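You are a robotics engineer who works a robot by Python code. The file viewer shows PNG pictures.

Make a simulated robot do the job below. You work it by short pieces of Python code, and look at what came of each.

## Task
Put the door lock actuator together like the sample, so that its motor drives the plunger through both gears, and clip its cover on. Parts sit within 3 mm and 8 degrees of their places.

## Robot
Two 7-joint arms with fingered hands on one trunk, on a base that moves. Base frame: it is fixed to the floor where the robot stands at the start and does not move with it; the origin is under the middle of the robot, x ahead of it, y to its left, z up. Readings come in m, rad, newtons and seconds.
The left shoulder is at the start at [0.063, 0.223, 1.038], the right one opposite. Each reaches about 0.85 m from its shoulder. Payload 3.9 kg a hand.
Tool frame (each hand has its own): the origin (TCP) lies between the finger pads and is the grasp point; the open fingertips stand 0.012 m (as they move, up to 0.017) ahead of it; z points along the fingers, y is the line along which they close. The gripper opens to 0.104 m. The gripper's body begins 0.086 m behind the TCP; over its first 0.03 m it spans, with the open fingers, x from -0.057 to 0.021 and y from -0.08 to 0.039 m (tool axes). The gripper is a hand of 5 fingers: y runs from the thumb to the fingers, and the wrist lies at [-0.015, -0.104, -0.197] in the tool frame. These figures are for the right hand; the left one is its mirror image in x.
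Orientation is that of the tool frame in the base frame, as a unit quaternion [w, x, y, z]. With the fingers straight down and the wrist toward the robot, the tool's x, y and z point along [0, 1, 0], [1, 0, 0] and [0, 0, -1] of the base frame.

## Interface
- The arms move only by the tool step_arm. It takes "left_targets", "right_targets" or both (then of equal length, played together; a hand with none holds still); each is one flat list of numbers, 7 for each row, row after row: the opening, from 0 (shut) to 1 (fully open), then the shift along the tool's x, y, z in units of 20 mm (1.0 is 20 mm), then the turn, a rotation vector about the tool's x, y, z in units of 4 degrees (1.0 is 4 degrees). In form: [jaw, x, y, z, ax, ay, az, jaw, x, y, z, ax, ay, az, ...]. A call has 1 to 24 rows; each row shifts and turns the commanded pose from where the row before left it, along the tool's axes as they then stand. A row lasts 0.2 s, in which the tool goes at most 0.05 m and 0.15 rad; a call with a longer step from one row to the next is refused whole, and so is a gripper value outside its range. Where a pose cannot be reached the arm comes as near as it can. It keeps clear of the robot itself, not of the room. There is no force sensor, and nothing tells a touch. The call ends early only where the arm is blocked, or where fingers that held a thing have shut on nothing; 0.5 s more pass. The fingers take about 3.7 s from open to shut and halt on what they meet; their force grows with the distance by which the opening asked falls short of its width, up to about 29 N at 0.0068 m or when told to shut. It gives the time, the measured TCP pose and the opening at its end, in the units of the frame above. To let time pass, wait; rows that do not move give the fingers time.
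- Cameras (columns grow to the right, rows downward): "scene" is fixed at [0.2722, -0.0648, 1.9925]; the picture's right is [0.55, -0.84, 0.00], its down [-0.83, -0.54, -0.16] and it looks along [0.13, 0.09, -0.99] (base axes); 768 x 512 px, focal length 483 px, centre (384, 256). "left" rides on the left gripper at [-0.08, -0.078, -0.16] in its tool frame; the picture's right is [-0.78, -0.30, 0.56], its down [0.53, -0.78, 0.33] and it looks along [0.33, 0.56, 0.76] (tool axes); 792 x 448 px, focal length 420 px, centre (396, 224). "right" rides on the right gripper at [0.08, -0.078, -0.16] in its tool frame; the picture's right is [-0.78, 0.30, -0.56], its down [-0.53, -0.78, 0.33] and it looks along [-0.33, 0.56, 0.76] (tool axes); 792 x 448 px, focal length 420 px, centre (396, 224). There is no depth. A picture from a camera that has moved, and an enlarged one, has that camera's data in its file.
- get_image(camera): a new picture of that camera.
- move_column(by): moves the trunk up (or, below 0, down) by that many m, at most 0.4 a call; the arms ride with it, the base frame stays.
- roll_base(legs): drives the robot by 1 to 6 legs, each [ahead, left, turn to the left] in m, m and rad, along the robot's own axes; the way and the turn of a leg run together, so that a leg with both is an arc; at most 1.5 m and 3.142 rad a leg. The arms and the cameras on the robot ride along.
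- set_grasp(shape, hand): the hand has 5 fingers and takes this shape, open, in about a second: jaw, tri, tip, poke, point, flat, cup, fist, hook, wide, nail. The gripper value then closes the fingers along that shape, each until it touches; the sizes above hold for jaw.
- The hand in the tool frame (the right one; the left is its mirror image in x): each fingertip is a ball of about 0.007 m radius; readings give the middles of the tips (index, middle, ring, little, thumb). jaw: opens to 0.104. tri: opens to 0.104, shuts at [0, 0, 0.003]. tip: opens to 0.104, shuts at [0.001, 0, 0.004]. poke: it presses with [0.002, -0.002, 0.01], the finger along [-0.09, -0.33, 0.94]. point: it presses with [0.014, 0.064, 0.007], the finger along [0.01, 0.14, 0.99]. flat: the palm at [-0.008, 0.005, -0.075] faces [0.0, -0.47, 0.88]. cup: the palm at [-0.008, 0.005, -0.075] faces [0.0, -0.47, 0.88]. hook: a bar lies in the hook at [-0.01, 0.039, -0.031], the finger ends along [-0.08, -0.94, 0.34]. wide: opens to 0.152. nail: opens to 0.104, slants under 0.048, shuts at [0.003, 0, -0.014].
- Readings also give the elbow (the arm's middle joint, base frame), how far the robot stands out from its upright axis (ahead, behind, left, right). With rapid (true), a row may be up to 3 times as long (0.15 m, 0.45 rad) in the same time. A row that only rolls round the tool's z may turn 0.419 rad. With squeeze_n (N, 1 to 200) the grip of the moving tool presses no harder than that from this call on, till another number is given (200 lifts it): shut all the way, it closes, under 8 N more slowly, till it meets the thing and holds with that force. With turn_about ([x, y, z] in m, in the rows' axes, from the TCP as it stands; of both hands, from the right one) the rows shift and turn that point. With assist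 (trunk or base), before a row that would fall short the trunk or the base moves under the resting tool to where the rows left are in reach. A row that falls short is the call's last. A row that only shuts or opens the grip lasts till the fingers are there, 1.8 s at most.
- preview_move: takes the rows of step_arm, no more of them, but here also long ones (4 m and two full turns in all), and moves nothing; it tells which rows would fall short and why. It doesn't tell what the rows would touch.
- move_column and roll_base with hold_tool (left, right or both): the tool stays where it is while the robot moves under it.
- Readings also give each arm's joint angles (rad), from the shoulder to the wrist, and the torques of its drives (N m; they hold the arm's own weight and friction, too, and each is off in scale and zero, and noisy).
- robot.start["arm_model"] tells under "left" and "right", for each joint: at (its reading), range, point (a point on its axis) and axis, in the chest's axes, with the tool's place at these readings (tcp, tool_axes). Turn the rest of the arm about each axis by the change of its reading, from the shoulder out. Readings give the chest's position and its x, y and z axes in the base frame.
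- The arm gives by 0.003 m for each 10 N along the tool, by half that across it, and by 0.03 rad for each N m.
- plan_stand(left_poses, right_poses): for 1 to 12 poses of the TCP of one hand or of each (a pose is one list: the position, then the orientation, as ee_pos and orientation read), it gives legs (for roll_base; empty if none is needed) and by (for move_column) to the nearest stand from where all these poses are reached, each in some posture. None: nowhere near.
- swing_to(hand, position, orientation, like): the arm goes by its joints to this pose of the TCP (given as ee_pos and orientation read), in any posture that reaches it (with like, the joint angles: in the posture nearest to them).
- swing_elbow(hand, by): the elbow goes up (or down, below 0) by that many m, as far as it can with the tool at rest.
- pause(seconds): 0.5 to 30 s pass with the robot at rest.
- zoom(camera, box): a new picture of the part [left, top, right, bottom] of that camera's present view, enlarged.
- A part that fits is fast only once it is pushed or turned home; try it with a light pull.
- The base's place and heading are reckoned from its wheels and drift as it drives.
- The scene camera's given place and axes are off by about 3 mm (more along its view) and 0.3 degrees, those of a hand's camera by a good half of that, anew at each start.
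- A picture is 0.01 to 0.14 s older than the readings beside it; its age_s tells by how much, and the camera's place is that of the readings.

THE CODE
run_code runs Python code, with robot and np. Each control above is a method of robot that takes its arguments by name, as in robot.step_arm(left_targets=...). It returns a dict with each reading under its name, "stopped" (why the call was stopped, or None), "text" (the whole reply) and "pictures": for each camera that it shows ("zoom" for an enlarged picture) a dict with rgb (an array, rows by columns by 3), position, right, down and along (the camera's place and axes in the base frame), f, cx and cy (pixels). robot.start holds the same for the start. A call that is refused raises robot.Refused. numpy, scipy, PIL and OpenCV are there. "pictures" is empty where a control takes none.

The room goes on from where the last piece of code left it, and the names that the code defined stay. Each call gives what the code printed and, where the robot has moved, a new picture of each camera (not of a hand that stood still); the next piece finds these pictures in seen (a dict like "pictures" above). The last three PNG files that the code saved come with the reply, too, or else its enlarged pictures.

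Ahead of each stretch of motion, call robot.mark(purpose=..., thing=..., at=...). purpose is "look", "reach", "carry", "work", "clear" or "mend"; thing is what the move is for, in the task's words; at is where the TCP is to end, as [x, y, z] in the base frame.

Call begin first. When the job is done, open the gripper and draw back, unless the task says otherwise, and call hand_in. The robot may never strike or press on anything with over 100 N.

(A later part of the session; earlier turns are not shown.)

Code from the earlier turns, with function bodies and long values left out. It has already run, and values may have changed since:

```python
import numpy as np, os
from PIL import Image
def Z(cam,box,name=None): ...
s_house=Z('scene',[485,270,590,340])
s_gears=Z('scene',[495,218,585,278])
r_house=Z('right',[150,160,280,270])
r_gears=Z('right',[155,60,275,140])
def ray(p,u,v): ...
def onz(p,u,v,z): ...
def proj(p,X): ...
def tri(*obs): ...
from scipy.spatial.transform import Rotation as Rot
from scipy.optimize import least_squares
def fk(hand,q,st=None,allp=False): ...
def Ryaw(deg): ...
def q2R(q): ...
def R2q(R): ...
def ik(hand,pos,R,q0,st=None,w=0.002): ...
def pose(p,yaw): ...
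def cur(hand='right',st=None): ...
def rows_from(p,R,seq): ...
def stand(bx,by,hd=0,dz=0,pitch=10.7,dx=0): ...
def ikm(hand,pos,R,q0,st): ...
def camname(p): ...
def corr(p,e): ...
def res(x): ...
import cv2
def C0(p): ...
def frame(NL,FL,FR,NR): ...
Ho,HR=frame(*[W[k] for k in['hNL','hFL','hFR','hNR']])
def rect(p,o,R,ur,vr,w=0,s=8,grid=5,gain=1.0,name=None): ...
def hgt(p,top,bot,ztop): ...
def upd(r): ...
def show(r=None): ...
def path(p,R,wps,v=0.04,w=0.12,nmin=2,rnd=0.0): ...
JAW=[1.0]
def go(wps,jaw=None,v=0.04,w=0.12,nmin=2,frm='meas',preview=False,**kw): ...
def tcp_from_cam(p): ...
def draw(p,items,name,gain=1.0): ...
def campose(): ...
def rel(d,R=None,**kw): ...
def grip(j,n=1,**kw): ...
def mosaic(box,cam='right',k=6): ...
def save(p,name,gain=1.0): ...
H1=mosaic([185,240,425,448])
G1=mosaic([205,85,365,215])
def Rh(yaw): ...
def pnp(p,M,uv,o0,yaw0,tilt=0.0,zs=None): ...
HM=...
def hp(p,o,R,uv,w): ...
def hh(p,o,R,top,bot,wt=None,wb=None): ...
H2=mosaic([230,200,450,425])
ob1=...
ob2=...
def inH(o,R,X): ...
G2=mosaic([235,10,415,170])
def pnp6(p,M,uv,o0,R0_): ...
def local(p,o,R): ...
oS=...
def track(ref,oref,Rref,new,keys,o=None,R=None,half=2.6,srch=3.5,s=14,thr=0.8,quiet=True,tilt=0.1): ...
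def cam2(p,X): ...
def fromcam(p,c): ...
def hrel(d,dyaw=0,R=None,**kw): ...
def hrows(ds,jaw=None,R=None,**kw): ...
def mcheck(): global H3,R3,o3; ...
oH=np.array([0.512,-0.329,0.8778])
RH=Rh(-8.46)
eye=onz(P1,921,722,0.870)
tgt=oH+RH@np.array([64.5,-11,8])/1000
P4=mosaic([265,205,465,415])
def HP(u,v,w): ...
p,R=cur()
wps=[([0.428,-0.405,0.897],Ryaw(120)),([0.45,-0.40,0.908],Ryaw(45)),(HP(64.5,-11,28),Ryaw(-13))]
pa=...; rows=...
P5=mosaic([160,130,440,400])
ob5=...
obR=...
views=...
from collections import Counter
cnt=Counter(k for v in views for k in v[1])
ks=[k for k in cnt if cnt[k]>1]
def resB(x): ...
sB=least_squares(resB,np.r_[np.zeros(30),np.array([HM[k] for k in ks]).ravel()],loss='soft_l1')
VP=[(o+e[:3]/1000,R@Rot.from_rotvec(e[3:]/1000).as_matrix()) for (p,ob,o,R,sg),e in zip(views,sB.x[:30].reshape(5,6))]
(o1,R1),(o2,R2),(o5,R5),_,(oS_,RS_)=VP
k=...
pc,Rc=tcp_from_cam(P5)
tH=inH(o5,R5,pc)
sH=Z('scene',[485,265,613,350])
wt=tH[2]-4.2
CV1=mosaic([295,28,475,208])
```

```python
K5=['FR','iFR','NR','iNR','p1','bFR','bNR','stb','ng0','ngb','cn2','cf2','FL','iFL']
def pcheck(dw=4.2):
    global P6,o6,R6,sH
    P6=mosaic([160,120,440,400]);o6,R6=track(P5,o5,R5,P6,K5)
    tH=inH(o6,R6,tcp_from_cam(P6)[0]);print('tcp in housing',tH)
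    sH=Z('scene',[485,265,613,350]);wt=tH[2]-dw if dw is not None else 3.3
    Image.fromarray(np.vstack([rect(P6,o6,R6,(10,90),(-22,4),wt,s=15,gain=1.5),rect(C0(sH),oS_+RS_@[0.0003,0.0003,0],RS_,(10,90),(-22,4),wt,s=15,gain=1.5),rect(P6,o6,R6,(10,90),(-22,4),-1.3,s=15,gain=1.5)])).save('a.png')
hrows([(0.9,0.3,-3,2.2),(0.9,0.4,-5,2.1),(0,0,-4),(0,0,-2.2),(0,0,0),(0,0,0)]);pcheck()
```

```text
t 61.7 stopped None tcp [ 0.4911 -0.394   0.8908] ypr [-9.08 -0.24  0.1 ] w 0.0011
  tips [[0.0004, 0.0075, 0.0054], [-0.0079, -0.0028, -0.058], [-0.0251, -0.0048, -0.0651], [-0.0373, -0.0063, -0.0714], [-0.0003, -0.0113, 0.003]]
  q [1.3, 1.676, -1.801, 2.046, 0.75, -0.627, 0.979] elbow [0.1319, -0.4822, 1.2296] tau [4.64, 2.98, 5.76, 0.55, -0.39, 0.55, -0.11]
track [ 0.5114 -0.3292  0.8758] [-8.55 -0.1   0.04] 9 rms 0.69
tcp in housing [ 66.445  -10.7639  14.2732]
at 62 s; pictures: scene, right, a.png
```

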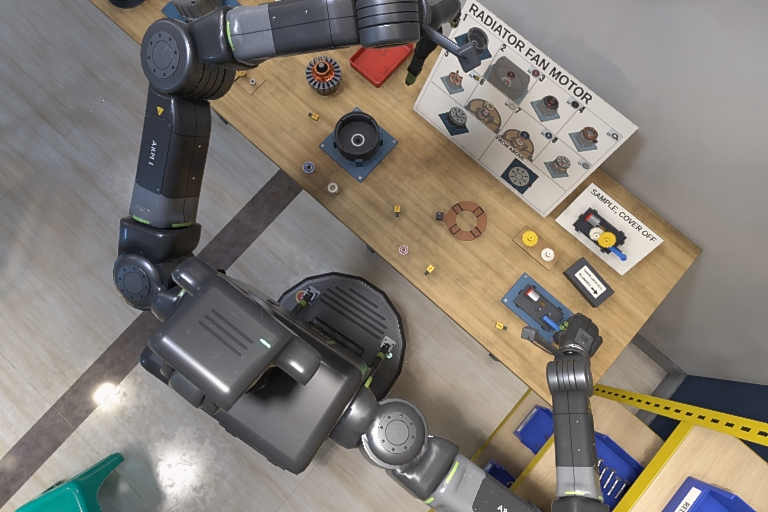

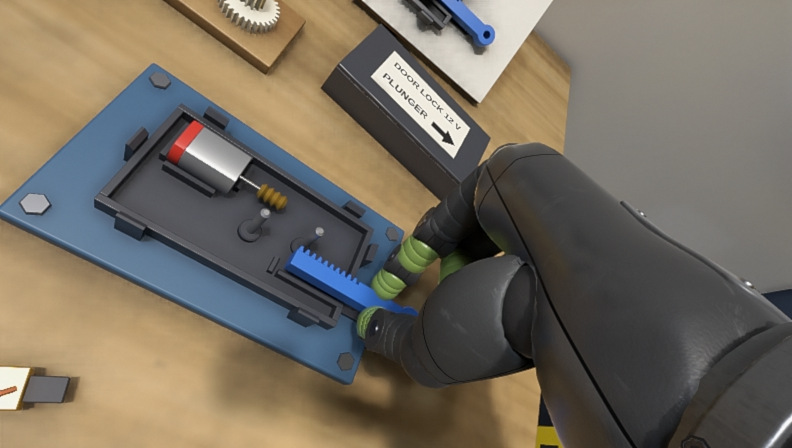

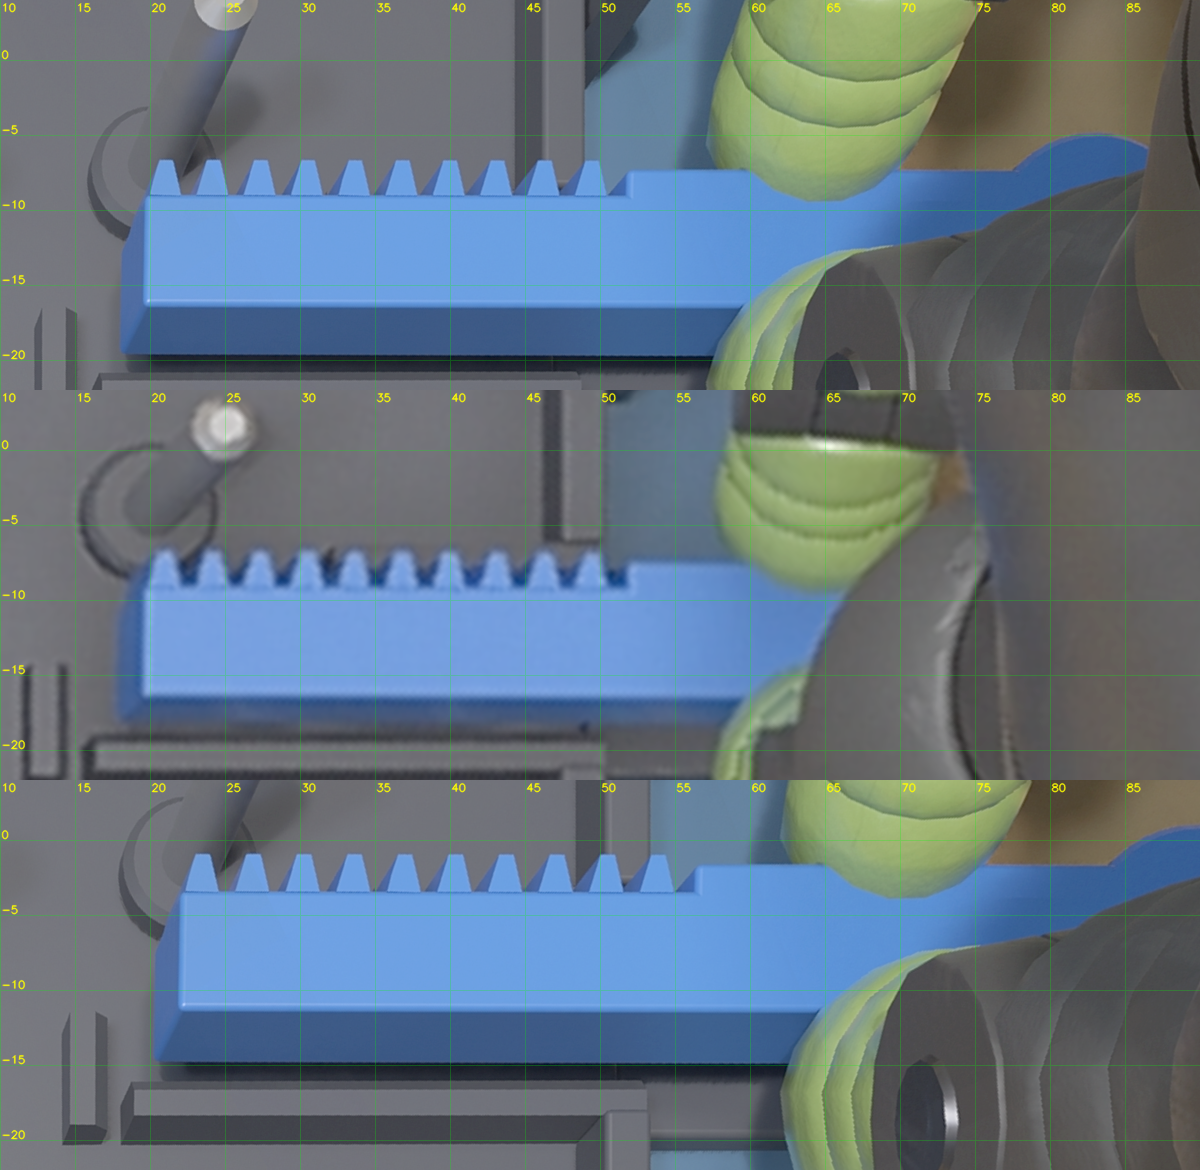

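```python
hrows([(0,0.05,-2.0),(0,0,-2.0),(0,0,0),(0,0,0)]);pcheck()
```

```text
t 62.6 stopped None tcp [ 0.4909 -0.3941  0.888 ] ypr [-9.08 -0.24  0.1 ] w 0.0011
  tips [[0.0004, 0.0075, 0.0054], [-0.0079, -0.0028, -0.058], [-0.0251, -0.0048, -0.0651], [-0.0373, -0.0063, -0.0714], [-0.0003, -0.0113, 0.003]]
  q [1.297, 1.67, -1.806, 2.04, 0.738, -0.618, 0.99] elbow [0.1289, -0.4827, 1.2295] tau [4.56, 3.06, 5.8, 0.53, -0.51, 0.54, -0.01]
track [ 0.5126 -0.3292  0.8775] [-8.64 -0.03  0.01] 10 rms 0.57
tcp in housing [ 66.7845 -10.7317  11.0823]
at 63 s; pictures: scene, right, a.png
```

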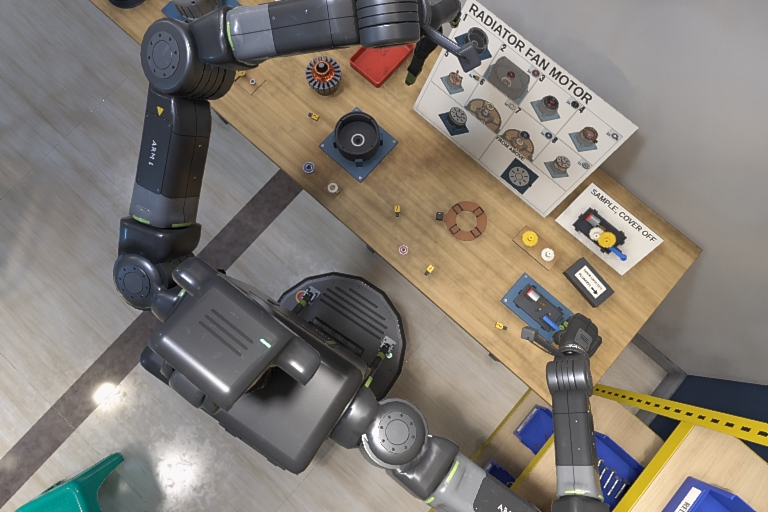

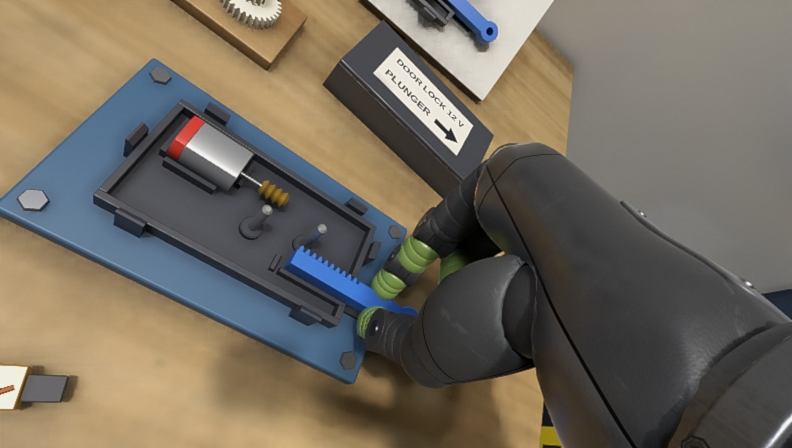

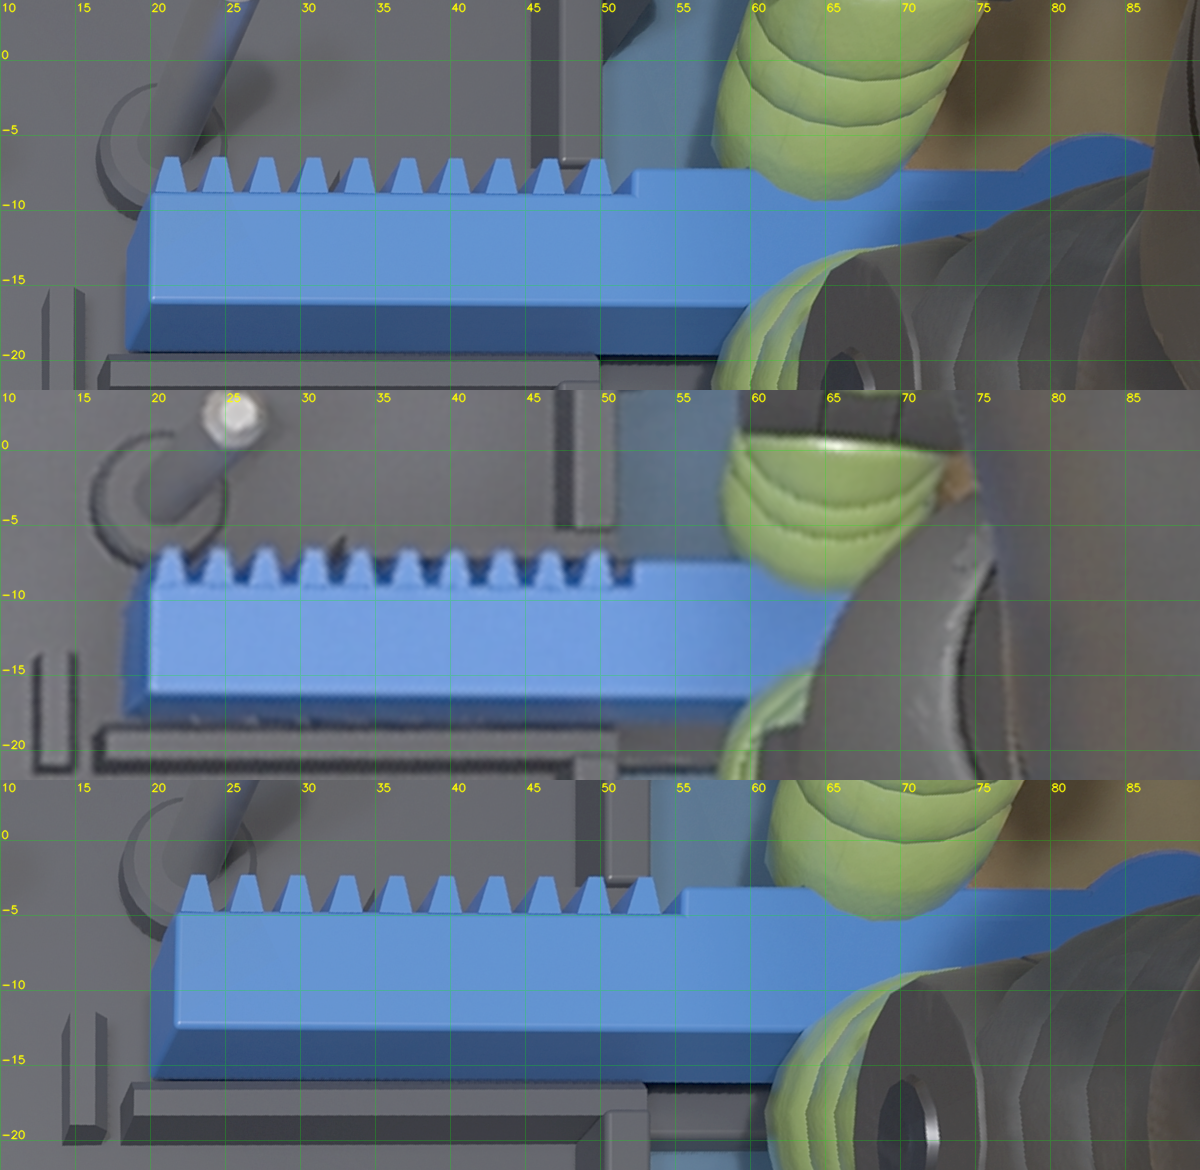

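```python
hrows([(0,0,-1.8),(-0.7,0.15,-1.2),(-0.7,0.1,-0.7),(0,0,0),(0,0,0)]);pcheck()
```

```text
t 63.7 stopped None tcp [ 0.4901 -0.3929  0.8841] ypr [-9.08 -0.24  0.1 ] w 0.0011
  tips [[0.0004, 0.0075, 0.0054], [-0.0079, -0.0028, -0.058], [-0.0251, -0.0048, -0.0651], [-0.0373, -0.0063, -0.0714], [-0.0003, -0.0113, 0.003]]
  q [1.292, 1.662, -1.815, 2.037, 0.719, -0.613, 1.011] elbow [0.1346, -0.4818, 1.2257] tau [4.91, 3.46, 5.81, 1.02, -0.33, 0.41, -0.09]
track [ 0.5123 -0.3291  0.8771] [-8.59 -0.04 -0.  ] 9 rms 0.74
tcp in housing [ 65.7    -10.5198   7.1705]
at 64 s; pictures: scene, right, a.png
```

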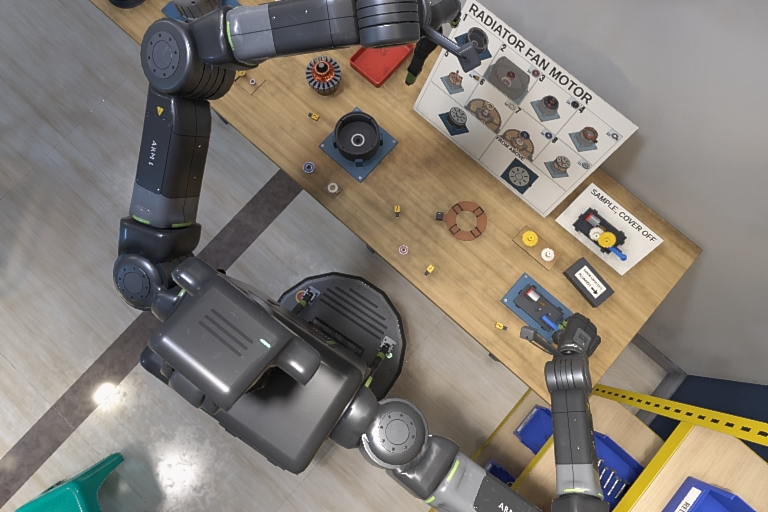

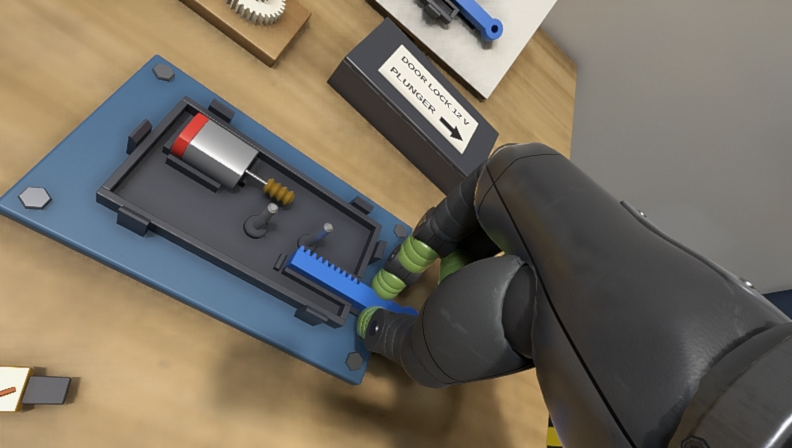

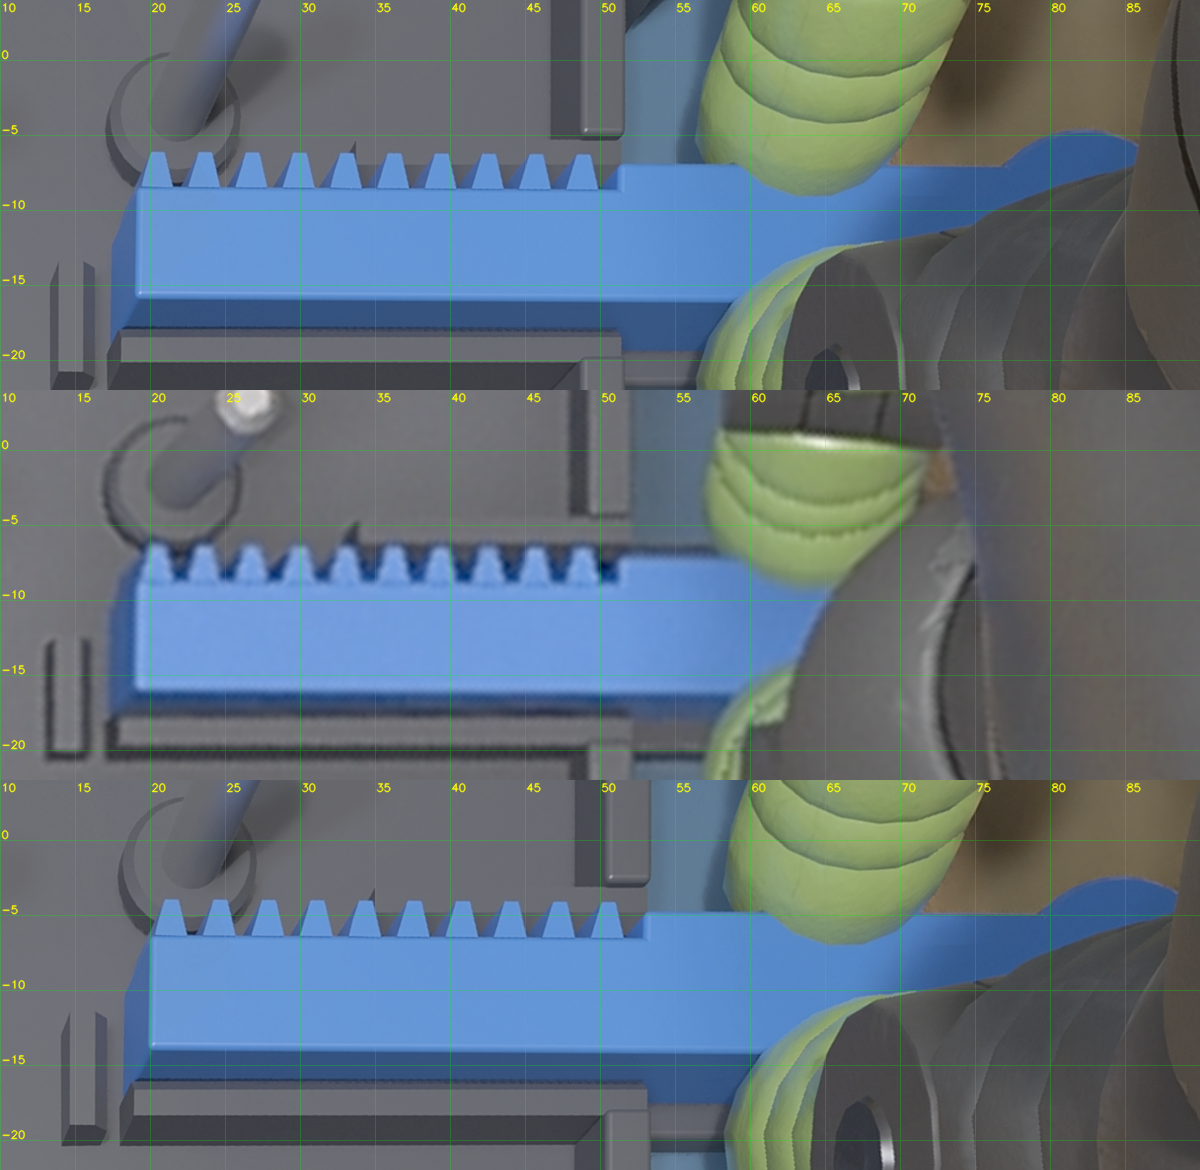

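```python
robot.mark(purpose='clear',thing='plunger',at=[float(x) for x in HP(65,-10,45)])
grip(0.17);pcheck(None)
# gear geometry from the two earlier views
L1,L2=local(G1,o1,R1),local(G2,o2,R2);Lr=local(C0(r_gears),*VP[3]);Ls=local(C0(s_gears),oS_,RS_)
GC={}
for n,o in {'yel':[(L1,332.5,196),(L2,387,201),(Lr,291,105),(Ls,309,168.5)],'wht':[(L1,746.5,510),(L2,881,639),(Lr,501.5,301.5),(Ls,464.5,306)],'brdFR':[(L1,921,557),(L2,1052,743),(Lr,638,371),(Ls,572,316)]}.items():
    X,e=tri(*o);GC[n]=X*1000;print(n,(X*1000).round(2),e,(tri(o[0],o[1],o[3])[0]*1000).round(2))
ims=[]
for n,hs in(('wht',(0,-12,-20)),('yel',(0,-9,-14))):
    ims.append(np.hstack([rect(G2,o2+R2@GC[n]/1000,R2,(-21,21),(-21,21),h,s=11) for h in hs]))
Image.fromarray(np.vstack(ims)).save('b.png')
```

```text
t 65.3 stopped None tcp [ 0.4901 -0.393   0.884 ] ypr [-9.08 -0.24  0.1 ] w 0.0164
  tips [[0.0003, 0.0157, 0.0035], [-0.0093, -0.0041, -0.049], [-0.0244, -0.0069, -0.057], [-0.0369, -0.0086, -0.0642], [0.0001, -0.0171, 0.0025]]
  q [1.292, 1.662, -1.815, 2.037, 0.717, -0.613, 1.011] elbow [0.1346, -0.4818, 1.2257] tau [5.21, 3.57, 5.87, 0.85, -0.43, 0.44, -0.06]
track [ 0.5123 -0.3291  0.8771] [-8.59 -0.04  0.  ] 10 rms 0.74
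tcp in housing [ 65.7203 -10.5681   7.0803]
yel [-118.44  110.26   14.77] [0.18, 0.14, 0.11, 0.23] [-118.41  110.34   14.62]
wht [-62.32 110.25  10.39] [0.16, 0.14, 0.12, 0.21] [-62.3  110.25  10.32]
brdFR [-35.51 134.69  -9.14] [0.26, 0.08, 0.15, 0.1] [-35.55 134.66  -9.  ]
at 65 s; pictures: scene, right, a.png, b.png
```

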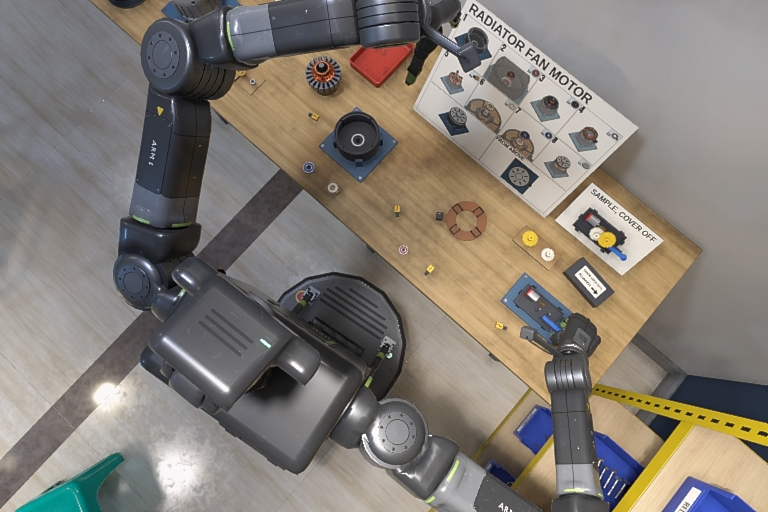

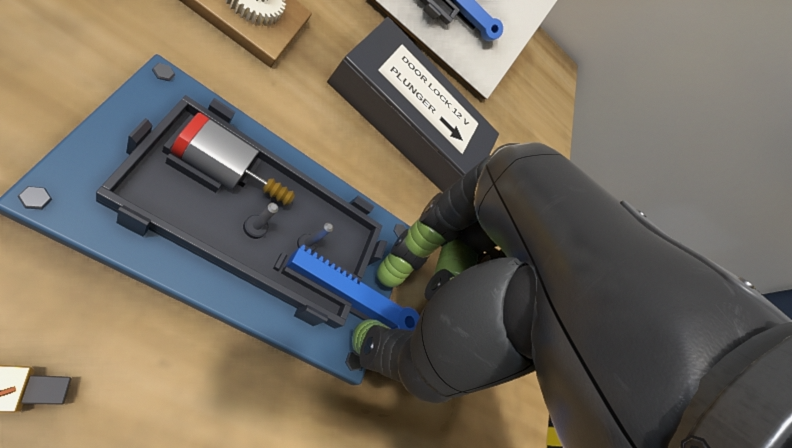

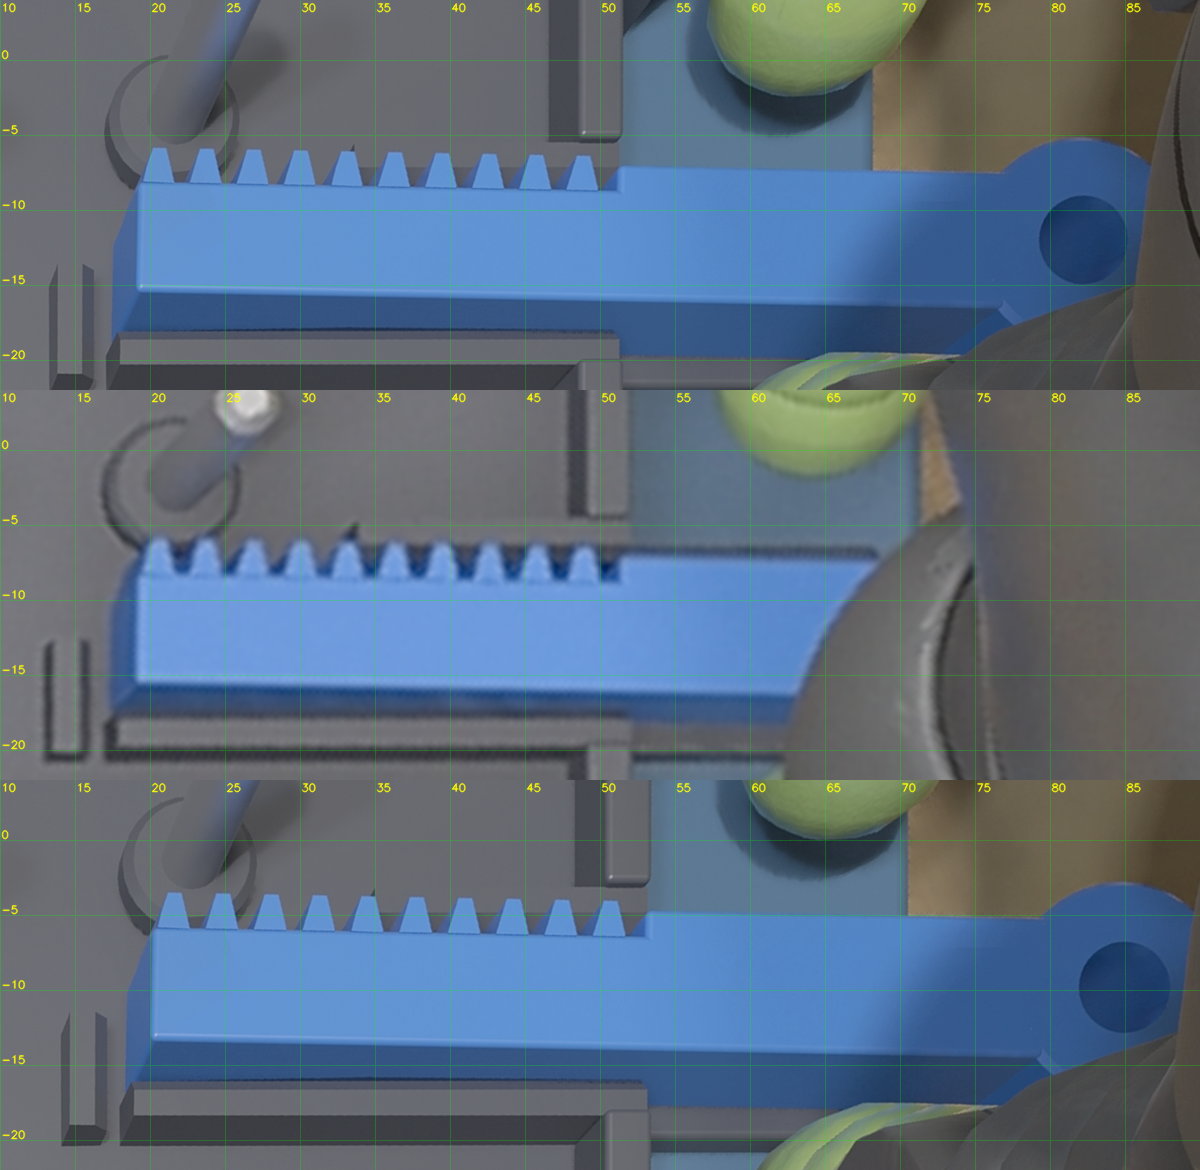

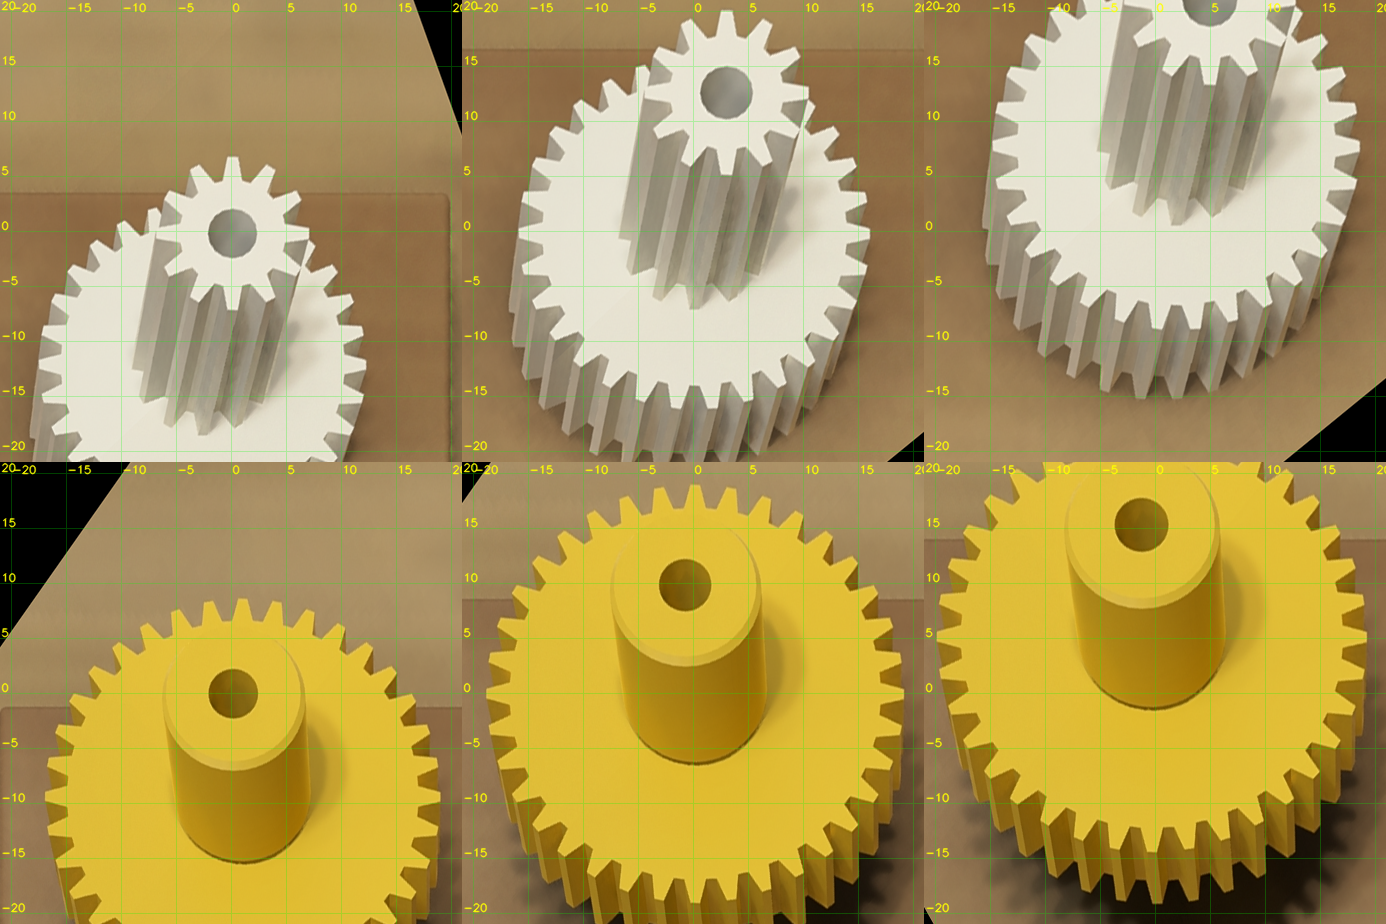

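```python
oH=np.array([0.5120,-0.3290,0.8773]);RH=Rh(-8.52)
print('boss1',hh(P5,o5,R5,(490,781),(485,792),wb=-5.7))
p,R=cur()
r=upd(robot.step_arm(right_targets=rows_from(p,R,[(0.2,p+[0,0,0.012],R),(0.25,p+[0.001,0.001,0.036],R)])));JAW[0]=0.25
gw=HP(*GC['wht'])
robot.mark(purpose='reach',thing='white gear',at=[float(x) for x in gw])
go([(HP(30,25,52),Ryaw(-8.5)),(HP(-55,103,48),Ryaw(-8.5)),(gw+[0,0,0.022],Ryaw(-8.5))],jaw=0.25,v=0.035)
W1=mosaic([220,200,440,400]);save(W1,'a.png',1.1)
```

```text
boss1 (array([  2.2, -10.7,  -5.7]), array([-3.5]))
rows 7 err mm [ 2.2 -1.   0.9] deg [-0.06  0.25 -0.1 ]
t 68.1 stopped None tcp [ 0.6325 -0.2847  0.9106] ypr [-8.6   0.24 -0.1 ] w 0.0232
  tips [[0.0002, 0.0198, 0.0039], [-0.0097, -0.003, -0.0468], [-0.0251, -0.0065, -0.0544], [-0.0355, -0.008, -0.0625], [0.0002, -0.0214, 0.0027]]
  q [1.412, 1.168, -1.745, 1.824, 0.815, -0.901, 1.122] elbow [0.2867, -0.4464, 1.2025] tau [11.72, 2.04, 6.61, 0.79, -0.68, 0.41, -0.01]
at 68 s; pictures: scene, right, a.png
```

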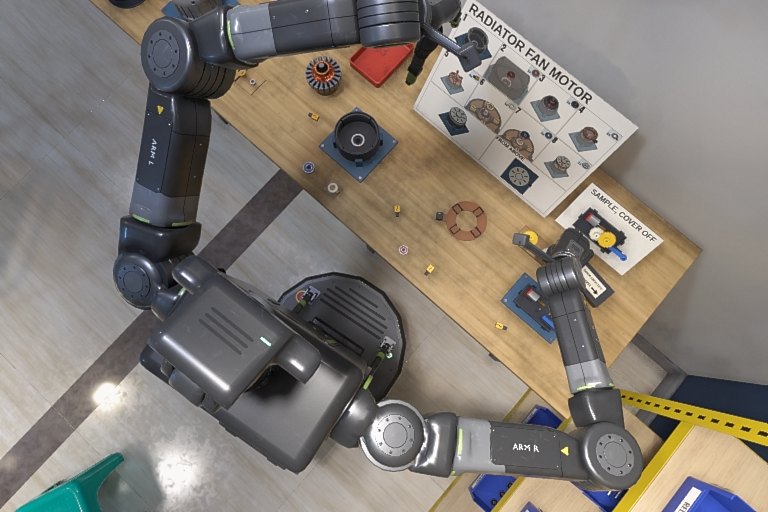

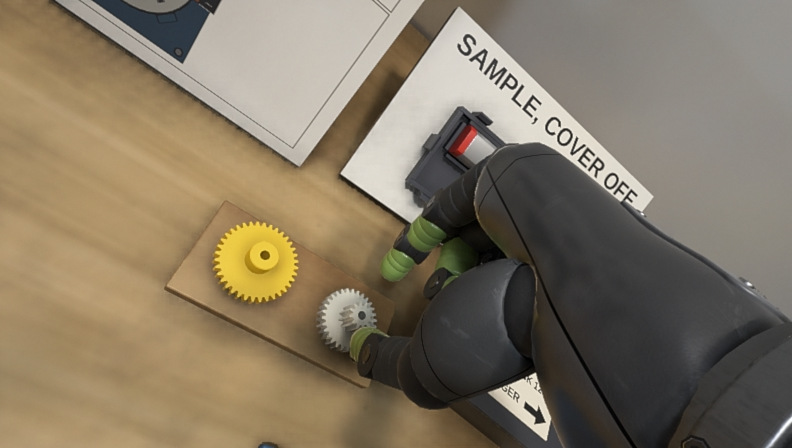

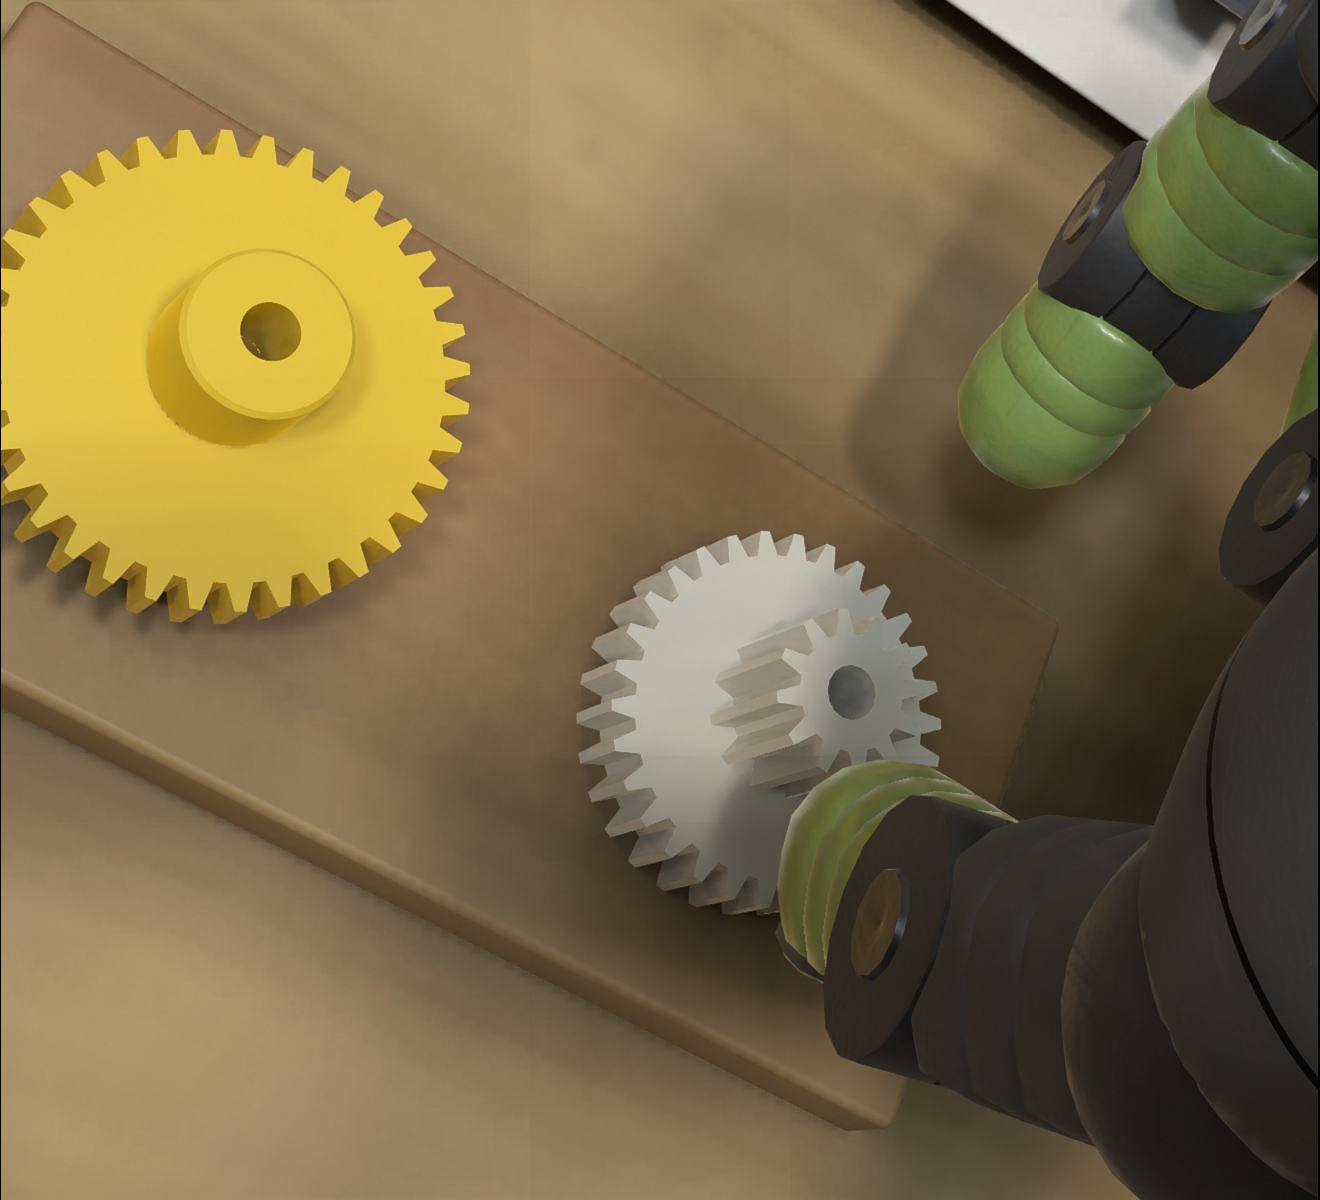

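```python
from scipy.ndimage import map_coordinates
def teeth(N,w,tips_only=False,ht=0.40,hr=0.98):
    rt,rr=N/2+1,N/2-1.25;P=[];Tn=[]
    for i in range(N):
        a=2*np.pi*i/N;er=np.array([np.cos(a),np.sin(a),0]);et=np.array([-np.sin(a),np.cos(a),0]);z=np.array([0,0,w])
        P.append(er*rt+z);Tn.append(et)
        if not tips_only:
            for sg in(1,-1):
                A=er*rt+sg*ht*et;B=er*rr+sg*hr*et
                for t in(0.3,0.65):P.append(A+(B-A)*t+z);Tn.append((B-A)/np.linalg.norm(B-A))
    return np.array(P),np.array(Tn)
def circ(r,w,n=36):
    a=np.arange(n)*2*np.pi/n;return np.c_[r*np.cos(a),r*np.sin(a),np.full(n,w)],np.c_[-np.sin(a),np.cos(a),np.zeros(n)]
GP={'wht':dict(h=12.0,t=7.0,rb=2.2,ht=0.40,hr=0.98),'yel':dict(h=9.0,t=5.0,rb=2.2,ht=0.40,hr=0.98)}
def gmodel(n,g):
    N=30 if n=='wht' else 36
    parts=[teeth(N,-g['h'],False,g['ht'],g['hr']),teeth(N,-g['h']-g['t'],True),circ(g['rb'],0,48)]
    if n=='wht':parts.append(teeth(12,0,False,g['ht'],g['hr']))
    else:parts.append(circ(6.5,-g['h']))
    return np.vstack([a for a,_ in parts]),np.vstack([b for _,b in parts]),np.concatenate([np.full(len(a),i) for i,(a,_) in enumerate(parts)])
def gfit(p,n,o,yaw,tilt=(0,0),free=(),tsig=10,name=None,rng=(9,6,4,3,2.5),Rb=None,poly=None):
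    img=cv2.GaussianBlur(p['rgb'].astype(np.float32),(0,0),0.9);g=dict(GP[n]);Rb=RH if Rb is None else Rb
    r_,g_,b_=[img[...,i] for i in range(3)]
    occ=(((g_>r_*1.04)&(g_>b_*1.35))|((img.max(2)<95)&(b_>0.72*r_))).astype(np.uint8)
    occ=cv2.morphologyEx(occ,cv2.MORPH_CLOSE,np.ones((9,9),np.uint8))
    occ=cv2.morphologyEx(occ,cv2.MORPH_OPEN,cv2.getStructuringElement(cv2.MORPH_ELLIPSE,(65,65)));occ=cv2.dilate(occ,np.ones((21,21),np.uint8))
    x=np.r_[np.zeros(3),yaw,tilt,[g[k] for k in free]]
    def pose(x):return o+x[:3]/1000,Rb@Rot.from_rotvec(np.radians([x[4],x[5],0])).as_matrix()@Rot.from_euler('z',x[3],degrees=True).as_matrix()
    def mod(x):
        gg=dict(g);gg.update(zip(free,x[6:]));return gmodel(n,gg)
    M0=mod(x)
    for s in rng:
        P,Tn,lab=mod(x) if free else M0;oo,R=pose(x);c=R.T@(np.array(p['position'])-oo)*1000
        uv=proj(p,oo+P@R.T/1000);t=proj(p,oo+(P+0.1*Tn)@R.T/1000)-uv;t/=np.linalg.norm(t,axis=1)[:,None];nr=np.c_[-t[:,1],t[:,0]]
        d=c-P;vis=np.ones(len(P),bool);rad=P[:,:2]/np.linalg.norm(P[:,:2],axis=1)[:,None];cs=(rad*d[:,:2]).sum(1)/np.linalg.norm(d[:,:2],axis=1)
        vis&=~((lab==1)&(cs<0.45))
        if n=='yel':vis&=~((lab==3)&(cs<0.2))
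        for f_ in np.linspace(0,1,8):
            Q=P+d*((0-P[:,2])*f_/d[:,2])[:,None];vis&=~((lab==0)&(np.linalg.norm(Q[:,:2],axis=1)<7.5))
        ins=(uv[:,0]>15)&(uv[:,1]>15)&(uv[:,0]<img.shape[1]-15)&(uv[:,1]<img.shape[0]-15);vis&=ins
        vis[ins]&=occ[uv[ins,1].astype(int),uv[ins,0].astype(int)]==0
        ss=np.arange(-s-0.5,s+0.51,0.25);Q=uv[:,None]+nr[:,None]*ss[None,:,None]-0.5
        pr=sum(np.stack([map_coordinates(img[...,k],[Q[...,1]+a*t[:,1:2],Q[...,0]+a*t[:,0:1]],order=1) for k in range(3)],-1) for a in(-1.5,0,1.5))/3
        gr=np.linalg.norm(pr[:,4:]-pr[:,:-4],axis=-1);j=gr.argmax(1);mx=gr.max(1);vis&=(mx>4)&(j>0)&(j<gr.shape[1]-1)
        wv=np.clip(gr-0.7*mx[:,None],0,None)*(np.abs(np.arange(gr.shape[1])[None]-j[:,None])<=6);off=(wv*ss[2:-2]).sum(1)/np.maximum(wv.sum(1),1e-9)
        tg=uv+nr*off[:,None];wt=np.minimum(mx/15,1)
        def f(x):
            PP=mod(x)[0] if free else P;oo,R=pose(x)
            return np.r_[(((proj(p,oo+PP[vis]@R.T/1000)-tg[vis])*nr[vis]).sum(1))*wt[vis],x[4:6]/tsig]
        so=least_squares(f,x,loss='soft_l1' if s>4 else 'cauchy',f_scale=0.7);x=so.x
    oo,R=pose(x)
    print('gfit',n,oo.round(5),'yaw/tilt',x[3:6].round(2),dict(zip(free,x[6:].round(3))),'n',np.bincount(lab[vis]),'med',np.median(np.abs(so.fun)).round(2))
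    if name:
        uv=proj(p,oo+P@R.T/1000);im=p['rgb'].copy()
        for a,v_ in zip(uv,vis):cv2.circle(im,(int((a[0]-.5)*16),int((a[1]-.5)*16)),20,(255,0,0) if v_ else (0,80,255),-1,cv2.LINE_AA,4)
        lo=np.maximum(uv.min(0)-90,0).astype(int);hi=(uv.max(0)+110).astype(int)
        Image.fromarray(cv2.resize(im[lo[1]:hi[1],lo[0]:hi[0]],None,fx=1.4,fy=1.4)).save(name)
    return oo,R,x
ow,Rw,x=gfit(W1,'wht',onz(W1,851.5,692,gw[2]),0,free=('h','t','rb','ht','hr'),tsig=0.01,name='a.png')
oy,Ry,xy=gfit(W1,'yel',onz(W1,270.5,331,HP(*GC['yel'])[2]),0,free=('h','t','rb','ht','hr'),tsig=0.01,name='b.png')
gfit(G2,'wht',o2+R2@GC['wht']/1000,0,free=('h','t','rb','ht','hr'),tsig=0.01,Rb=R2)
gfit(G2,'yel',o2+R2@GC['yel']/1000,0,free=('h','t','rb','ht','hr'),tsig=0.01,Rb=R2)
print(o2+R2@GC['wht']/1000,o2+R2@GC['yel']/1000)
pc,Rc=tcp_from_cam(W1);print(pc,Rc.T@(ow-pc)*1000,RH.T@(oy-ow)*1000)
```

```text
gfit wht [ 0.6307 -0.2841  0.8879] yaw/tilt [0.04 0.   0.  ] {'h': np.float64(11.946), 't': np.float64(6.97), 'rb': np.float64(2.222), 'ht': np.float64(0.449), 'hr': np.float64(0.979)} n [107  10  48  44] med 0.17
gfit yel [ 0.639  -0.2286  0.8923] yaw/tilt [ 0.07  0.   -0.  ] {'h': np.float64(8.935), 't': np.float64(5.001), 'rb': np.float64(2.25), 'ht': np.float64(0.442), 'hr': np.float64(1.026)} n [151   6  48  14] med 0.08
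gfit wht [ 0.6303 -0.2837  0.8866] yaw/tilt [-0.02  0.    0.  ] {'h': np.float64(12.016), 't': np.float64(7.012), 'rb': np.float64(2.216), 'ht': np.float64(0.459), 'hr': np.float64(0.975)} n [123  10  48  60] med 0.12
gfit yel [ 0.6385 -0.2282  0.8911] yaw/tilt [-0.  0.  0.] {'h': np.float64(9.009), 't': np.float64(5.094), 'rb': np.float64(2.243), 'ht': np.float64(0.441), 'hr': np.float64(1.028)} n [176  12  48  16] med 0.08
[ 0.6303 -0.2836  0.8868] [ 0.6386 -0.2281  0.8911]
[ 0.6333 -0.2839  0.9108] [-0.5219 -2.4685 22.8946] [-56.0856  -0.0597   4.341 ]
at 68 s; pictures: a.png, b.png
```

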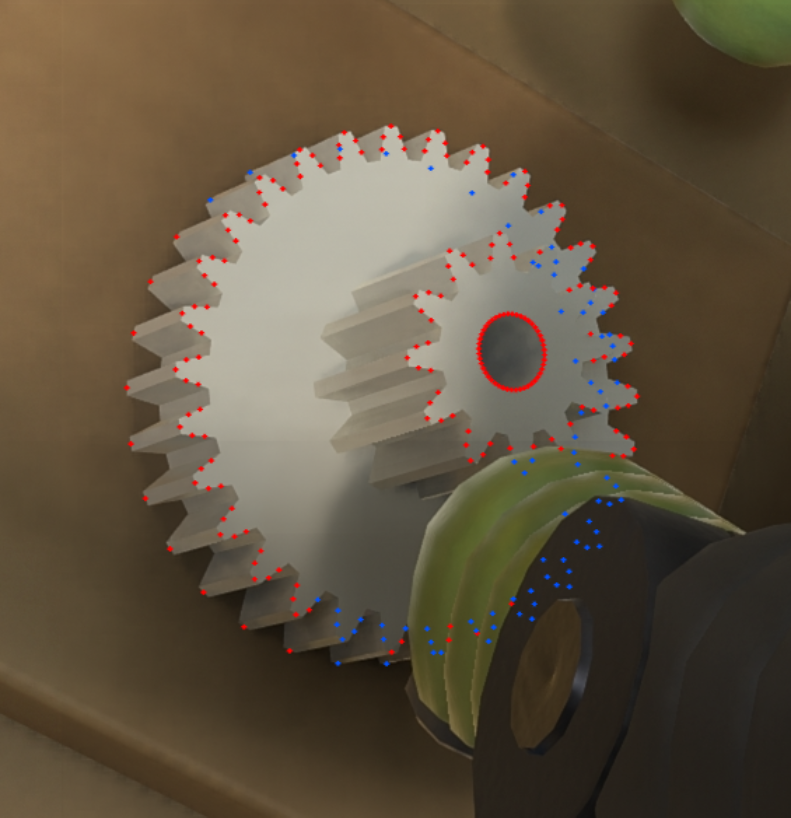

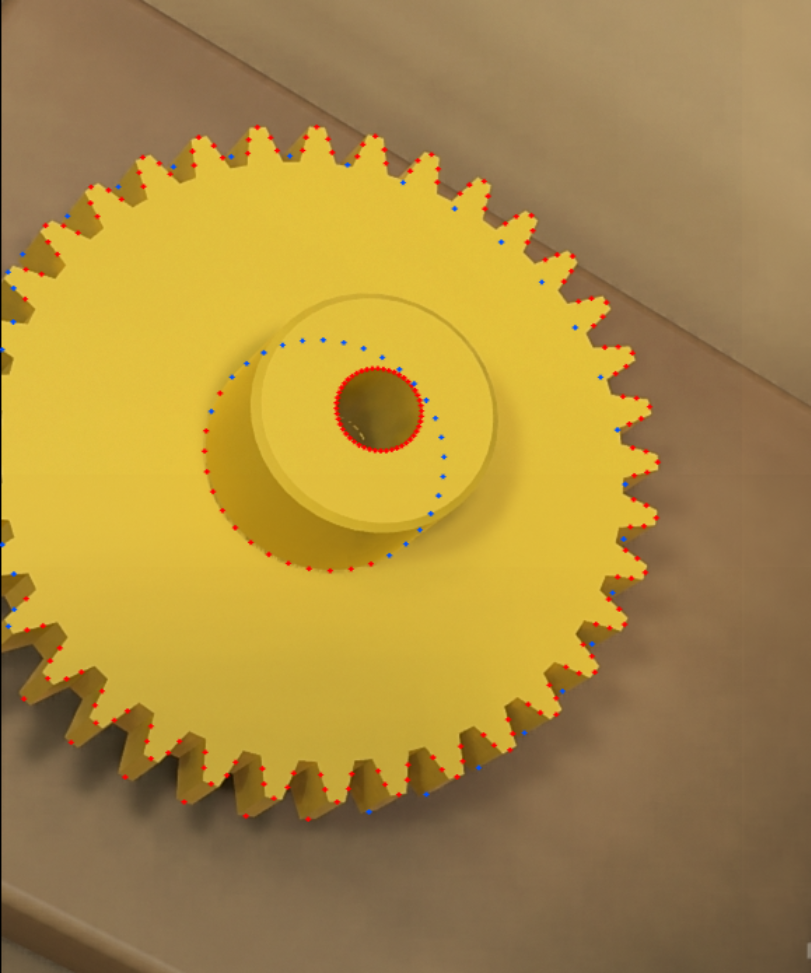

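```python
GP['wht'].update(rb=2.22,ht=0.455,hr=0.977);GP['yel'].update(rb=2.245,ht=0.44,hr=1.027)
hrows([(1.1,-1.5,-6),(0,0,-9),(0,0,-5.3),(0,0,-2),(0,0,0)])
W2=mosaic([290,230,440,375]);ow2,Rw2,x=gfit(W2,'wht',ow,0,rng=(18,12,9,6,4,3))
pc,Rc=tcp_from_cam(W2);e=Rc.T@(ow2-pc)*1000;print(e)
if abs(e[0]-0.6)<0.9 and abs(e[1]+1)<1.3 and e[2]<1.8:
    grip(0.0,squeeze_n=5)
    W3=mosaic([290,230,440,375]);ow3,Rw3,x=gfit(W3,'wht',ow2,0,rng=(18,12,9,6,4,3),name='a.png')
    pc,Rc=tcp_from_cam(W3);print(Rc.T@(ow3-pc)*1000)
else:save(W2,'a.png')
```

```text
t 69.2 stopped None tcp [ 0.6294 -0.2863  0.8867] ypr [-8.6   0.15 -0.17] w 0.0232
  tips [[0.0002, 0.0198, 0.0039], [-0.0097, -0.003, -0.0468], [-0.0251, -0.0065, -0.0544], [-0.0355, -0.008, -0.0625], [0.0002, -0.0214, 0.0027]]
  q [1.36, 1.157, -1.751, 1.801, 0.757, -0.86, 1.161] elbow [0.2892, -0.4436, 1.1928] tau [11.64, 2.54, 6.53, 0.98, -0.67, 0.41, -0.02]
gfit wht [ 0.6299 -0.2843  0.8863] yaw/tilt [ 0.05  0.07 -0.01] {} n [99  8 48 57] med 0.15
[ 0.7339 -0.3966  0.1548]
t 70.6 stopped None tcp [ 0.6295 -0.2864  0.8872] ypr [-8.6   0.15 -0.17] w 0.0059
  tips [[0.0018, 0.0091, 0.004], [-0.0088, -0.0037, -0.0516], [-0.0252, -0.0054, -0.0591], [-0.0361, -0.0082, -0.0643], [0.0001, -0.0121, 0.0029]]
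  q [1.36, 1.157, -1.751, 1.801, 0.757, -0.86, 1.161] elbow [0.2892, -0.4436, 1.1928] tau [11.23, 1.99, 5.98, 1.19, -0.32, 0.28, -0.06]
gfit wht [ 0.6297 -0.2838  0.8866] yaw/tilt [ 4.03 -0.39 -0.86] {} n [75 10 48 23] med 0.13
[ 1.2678 -0.8013  0.2518]
at 71 s; pictures: scene, right, a.png
```

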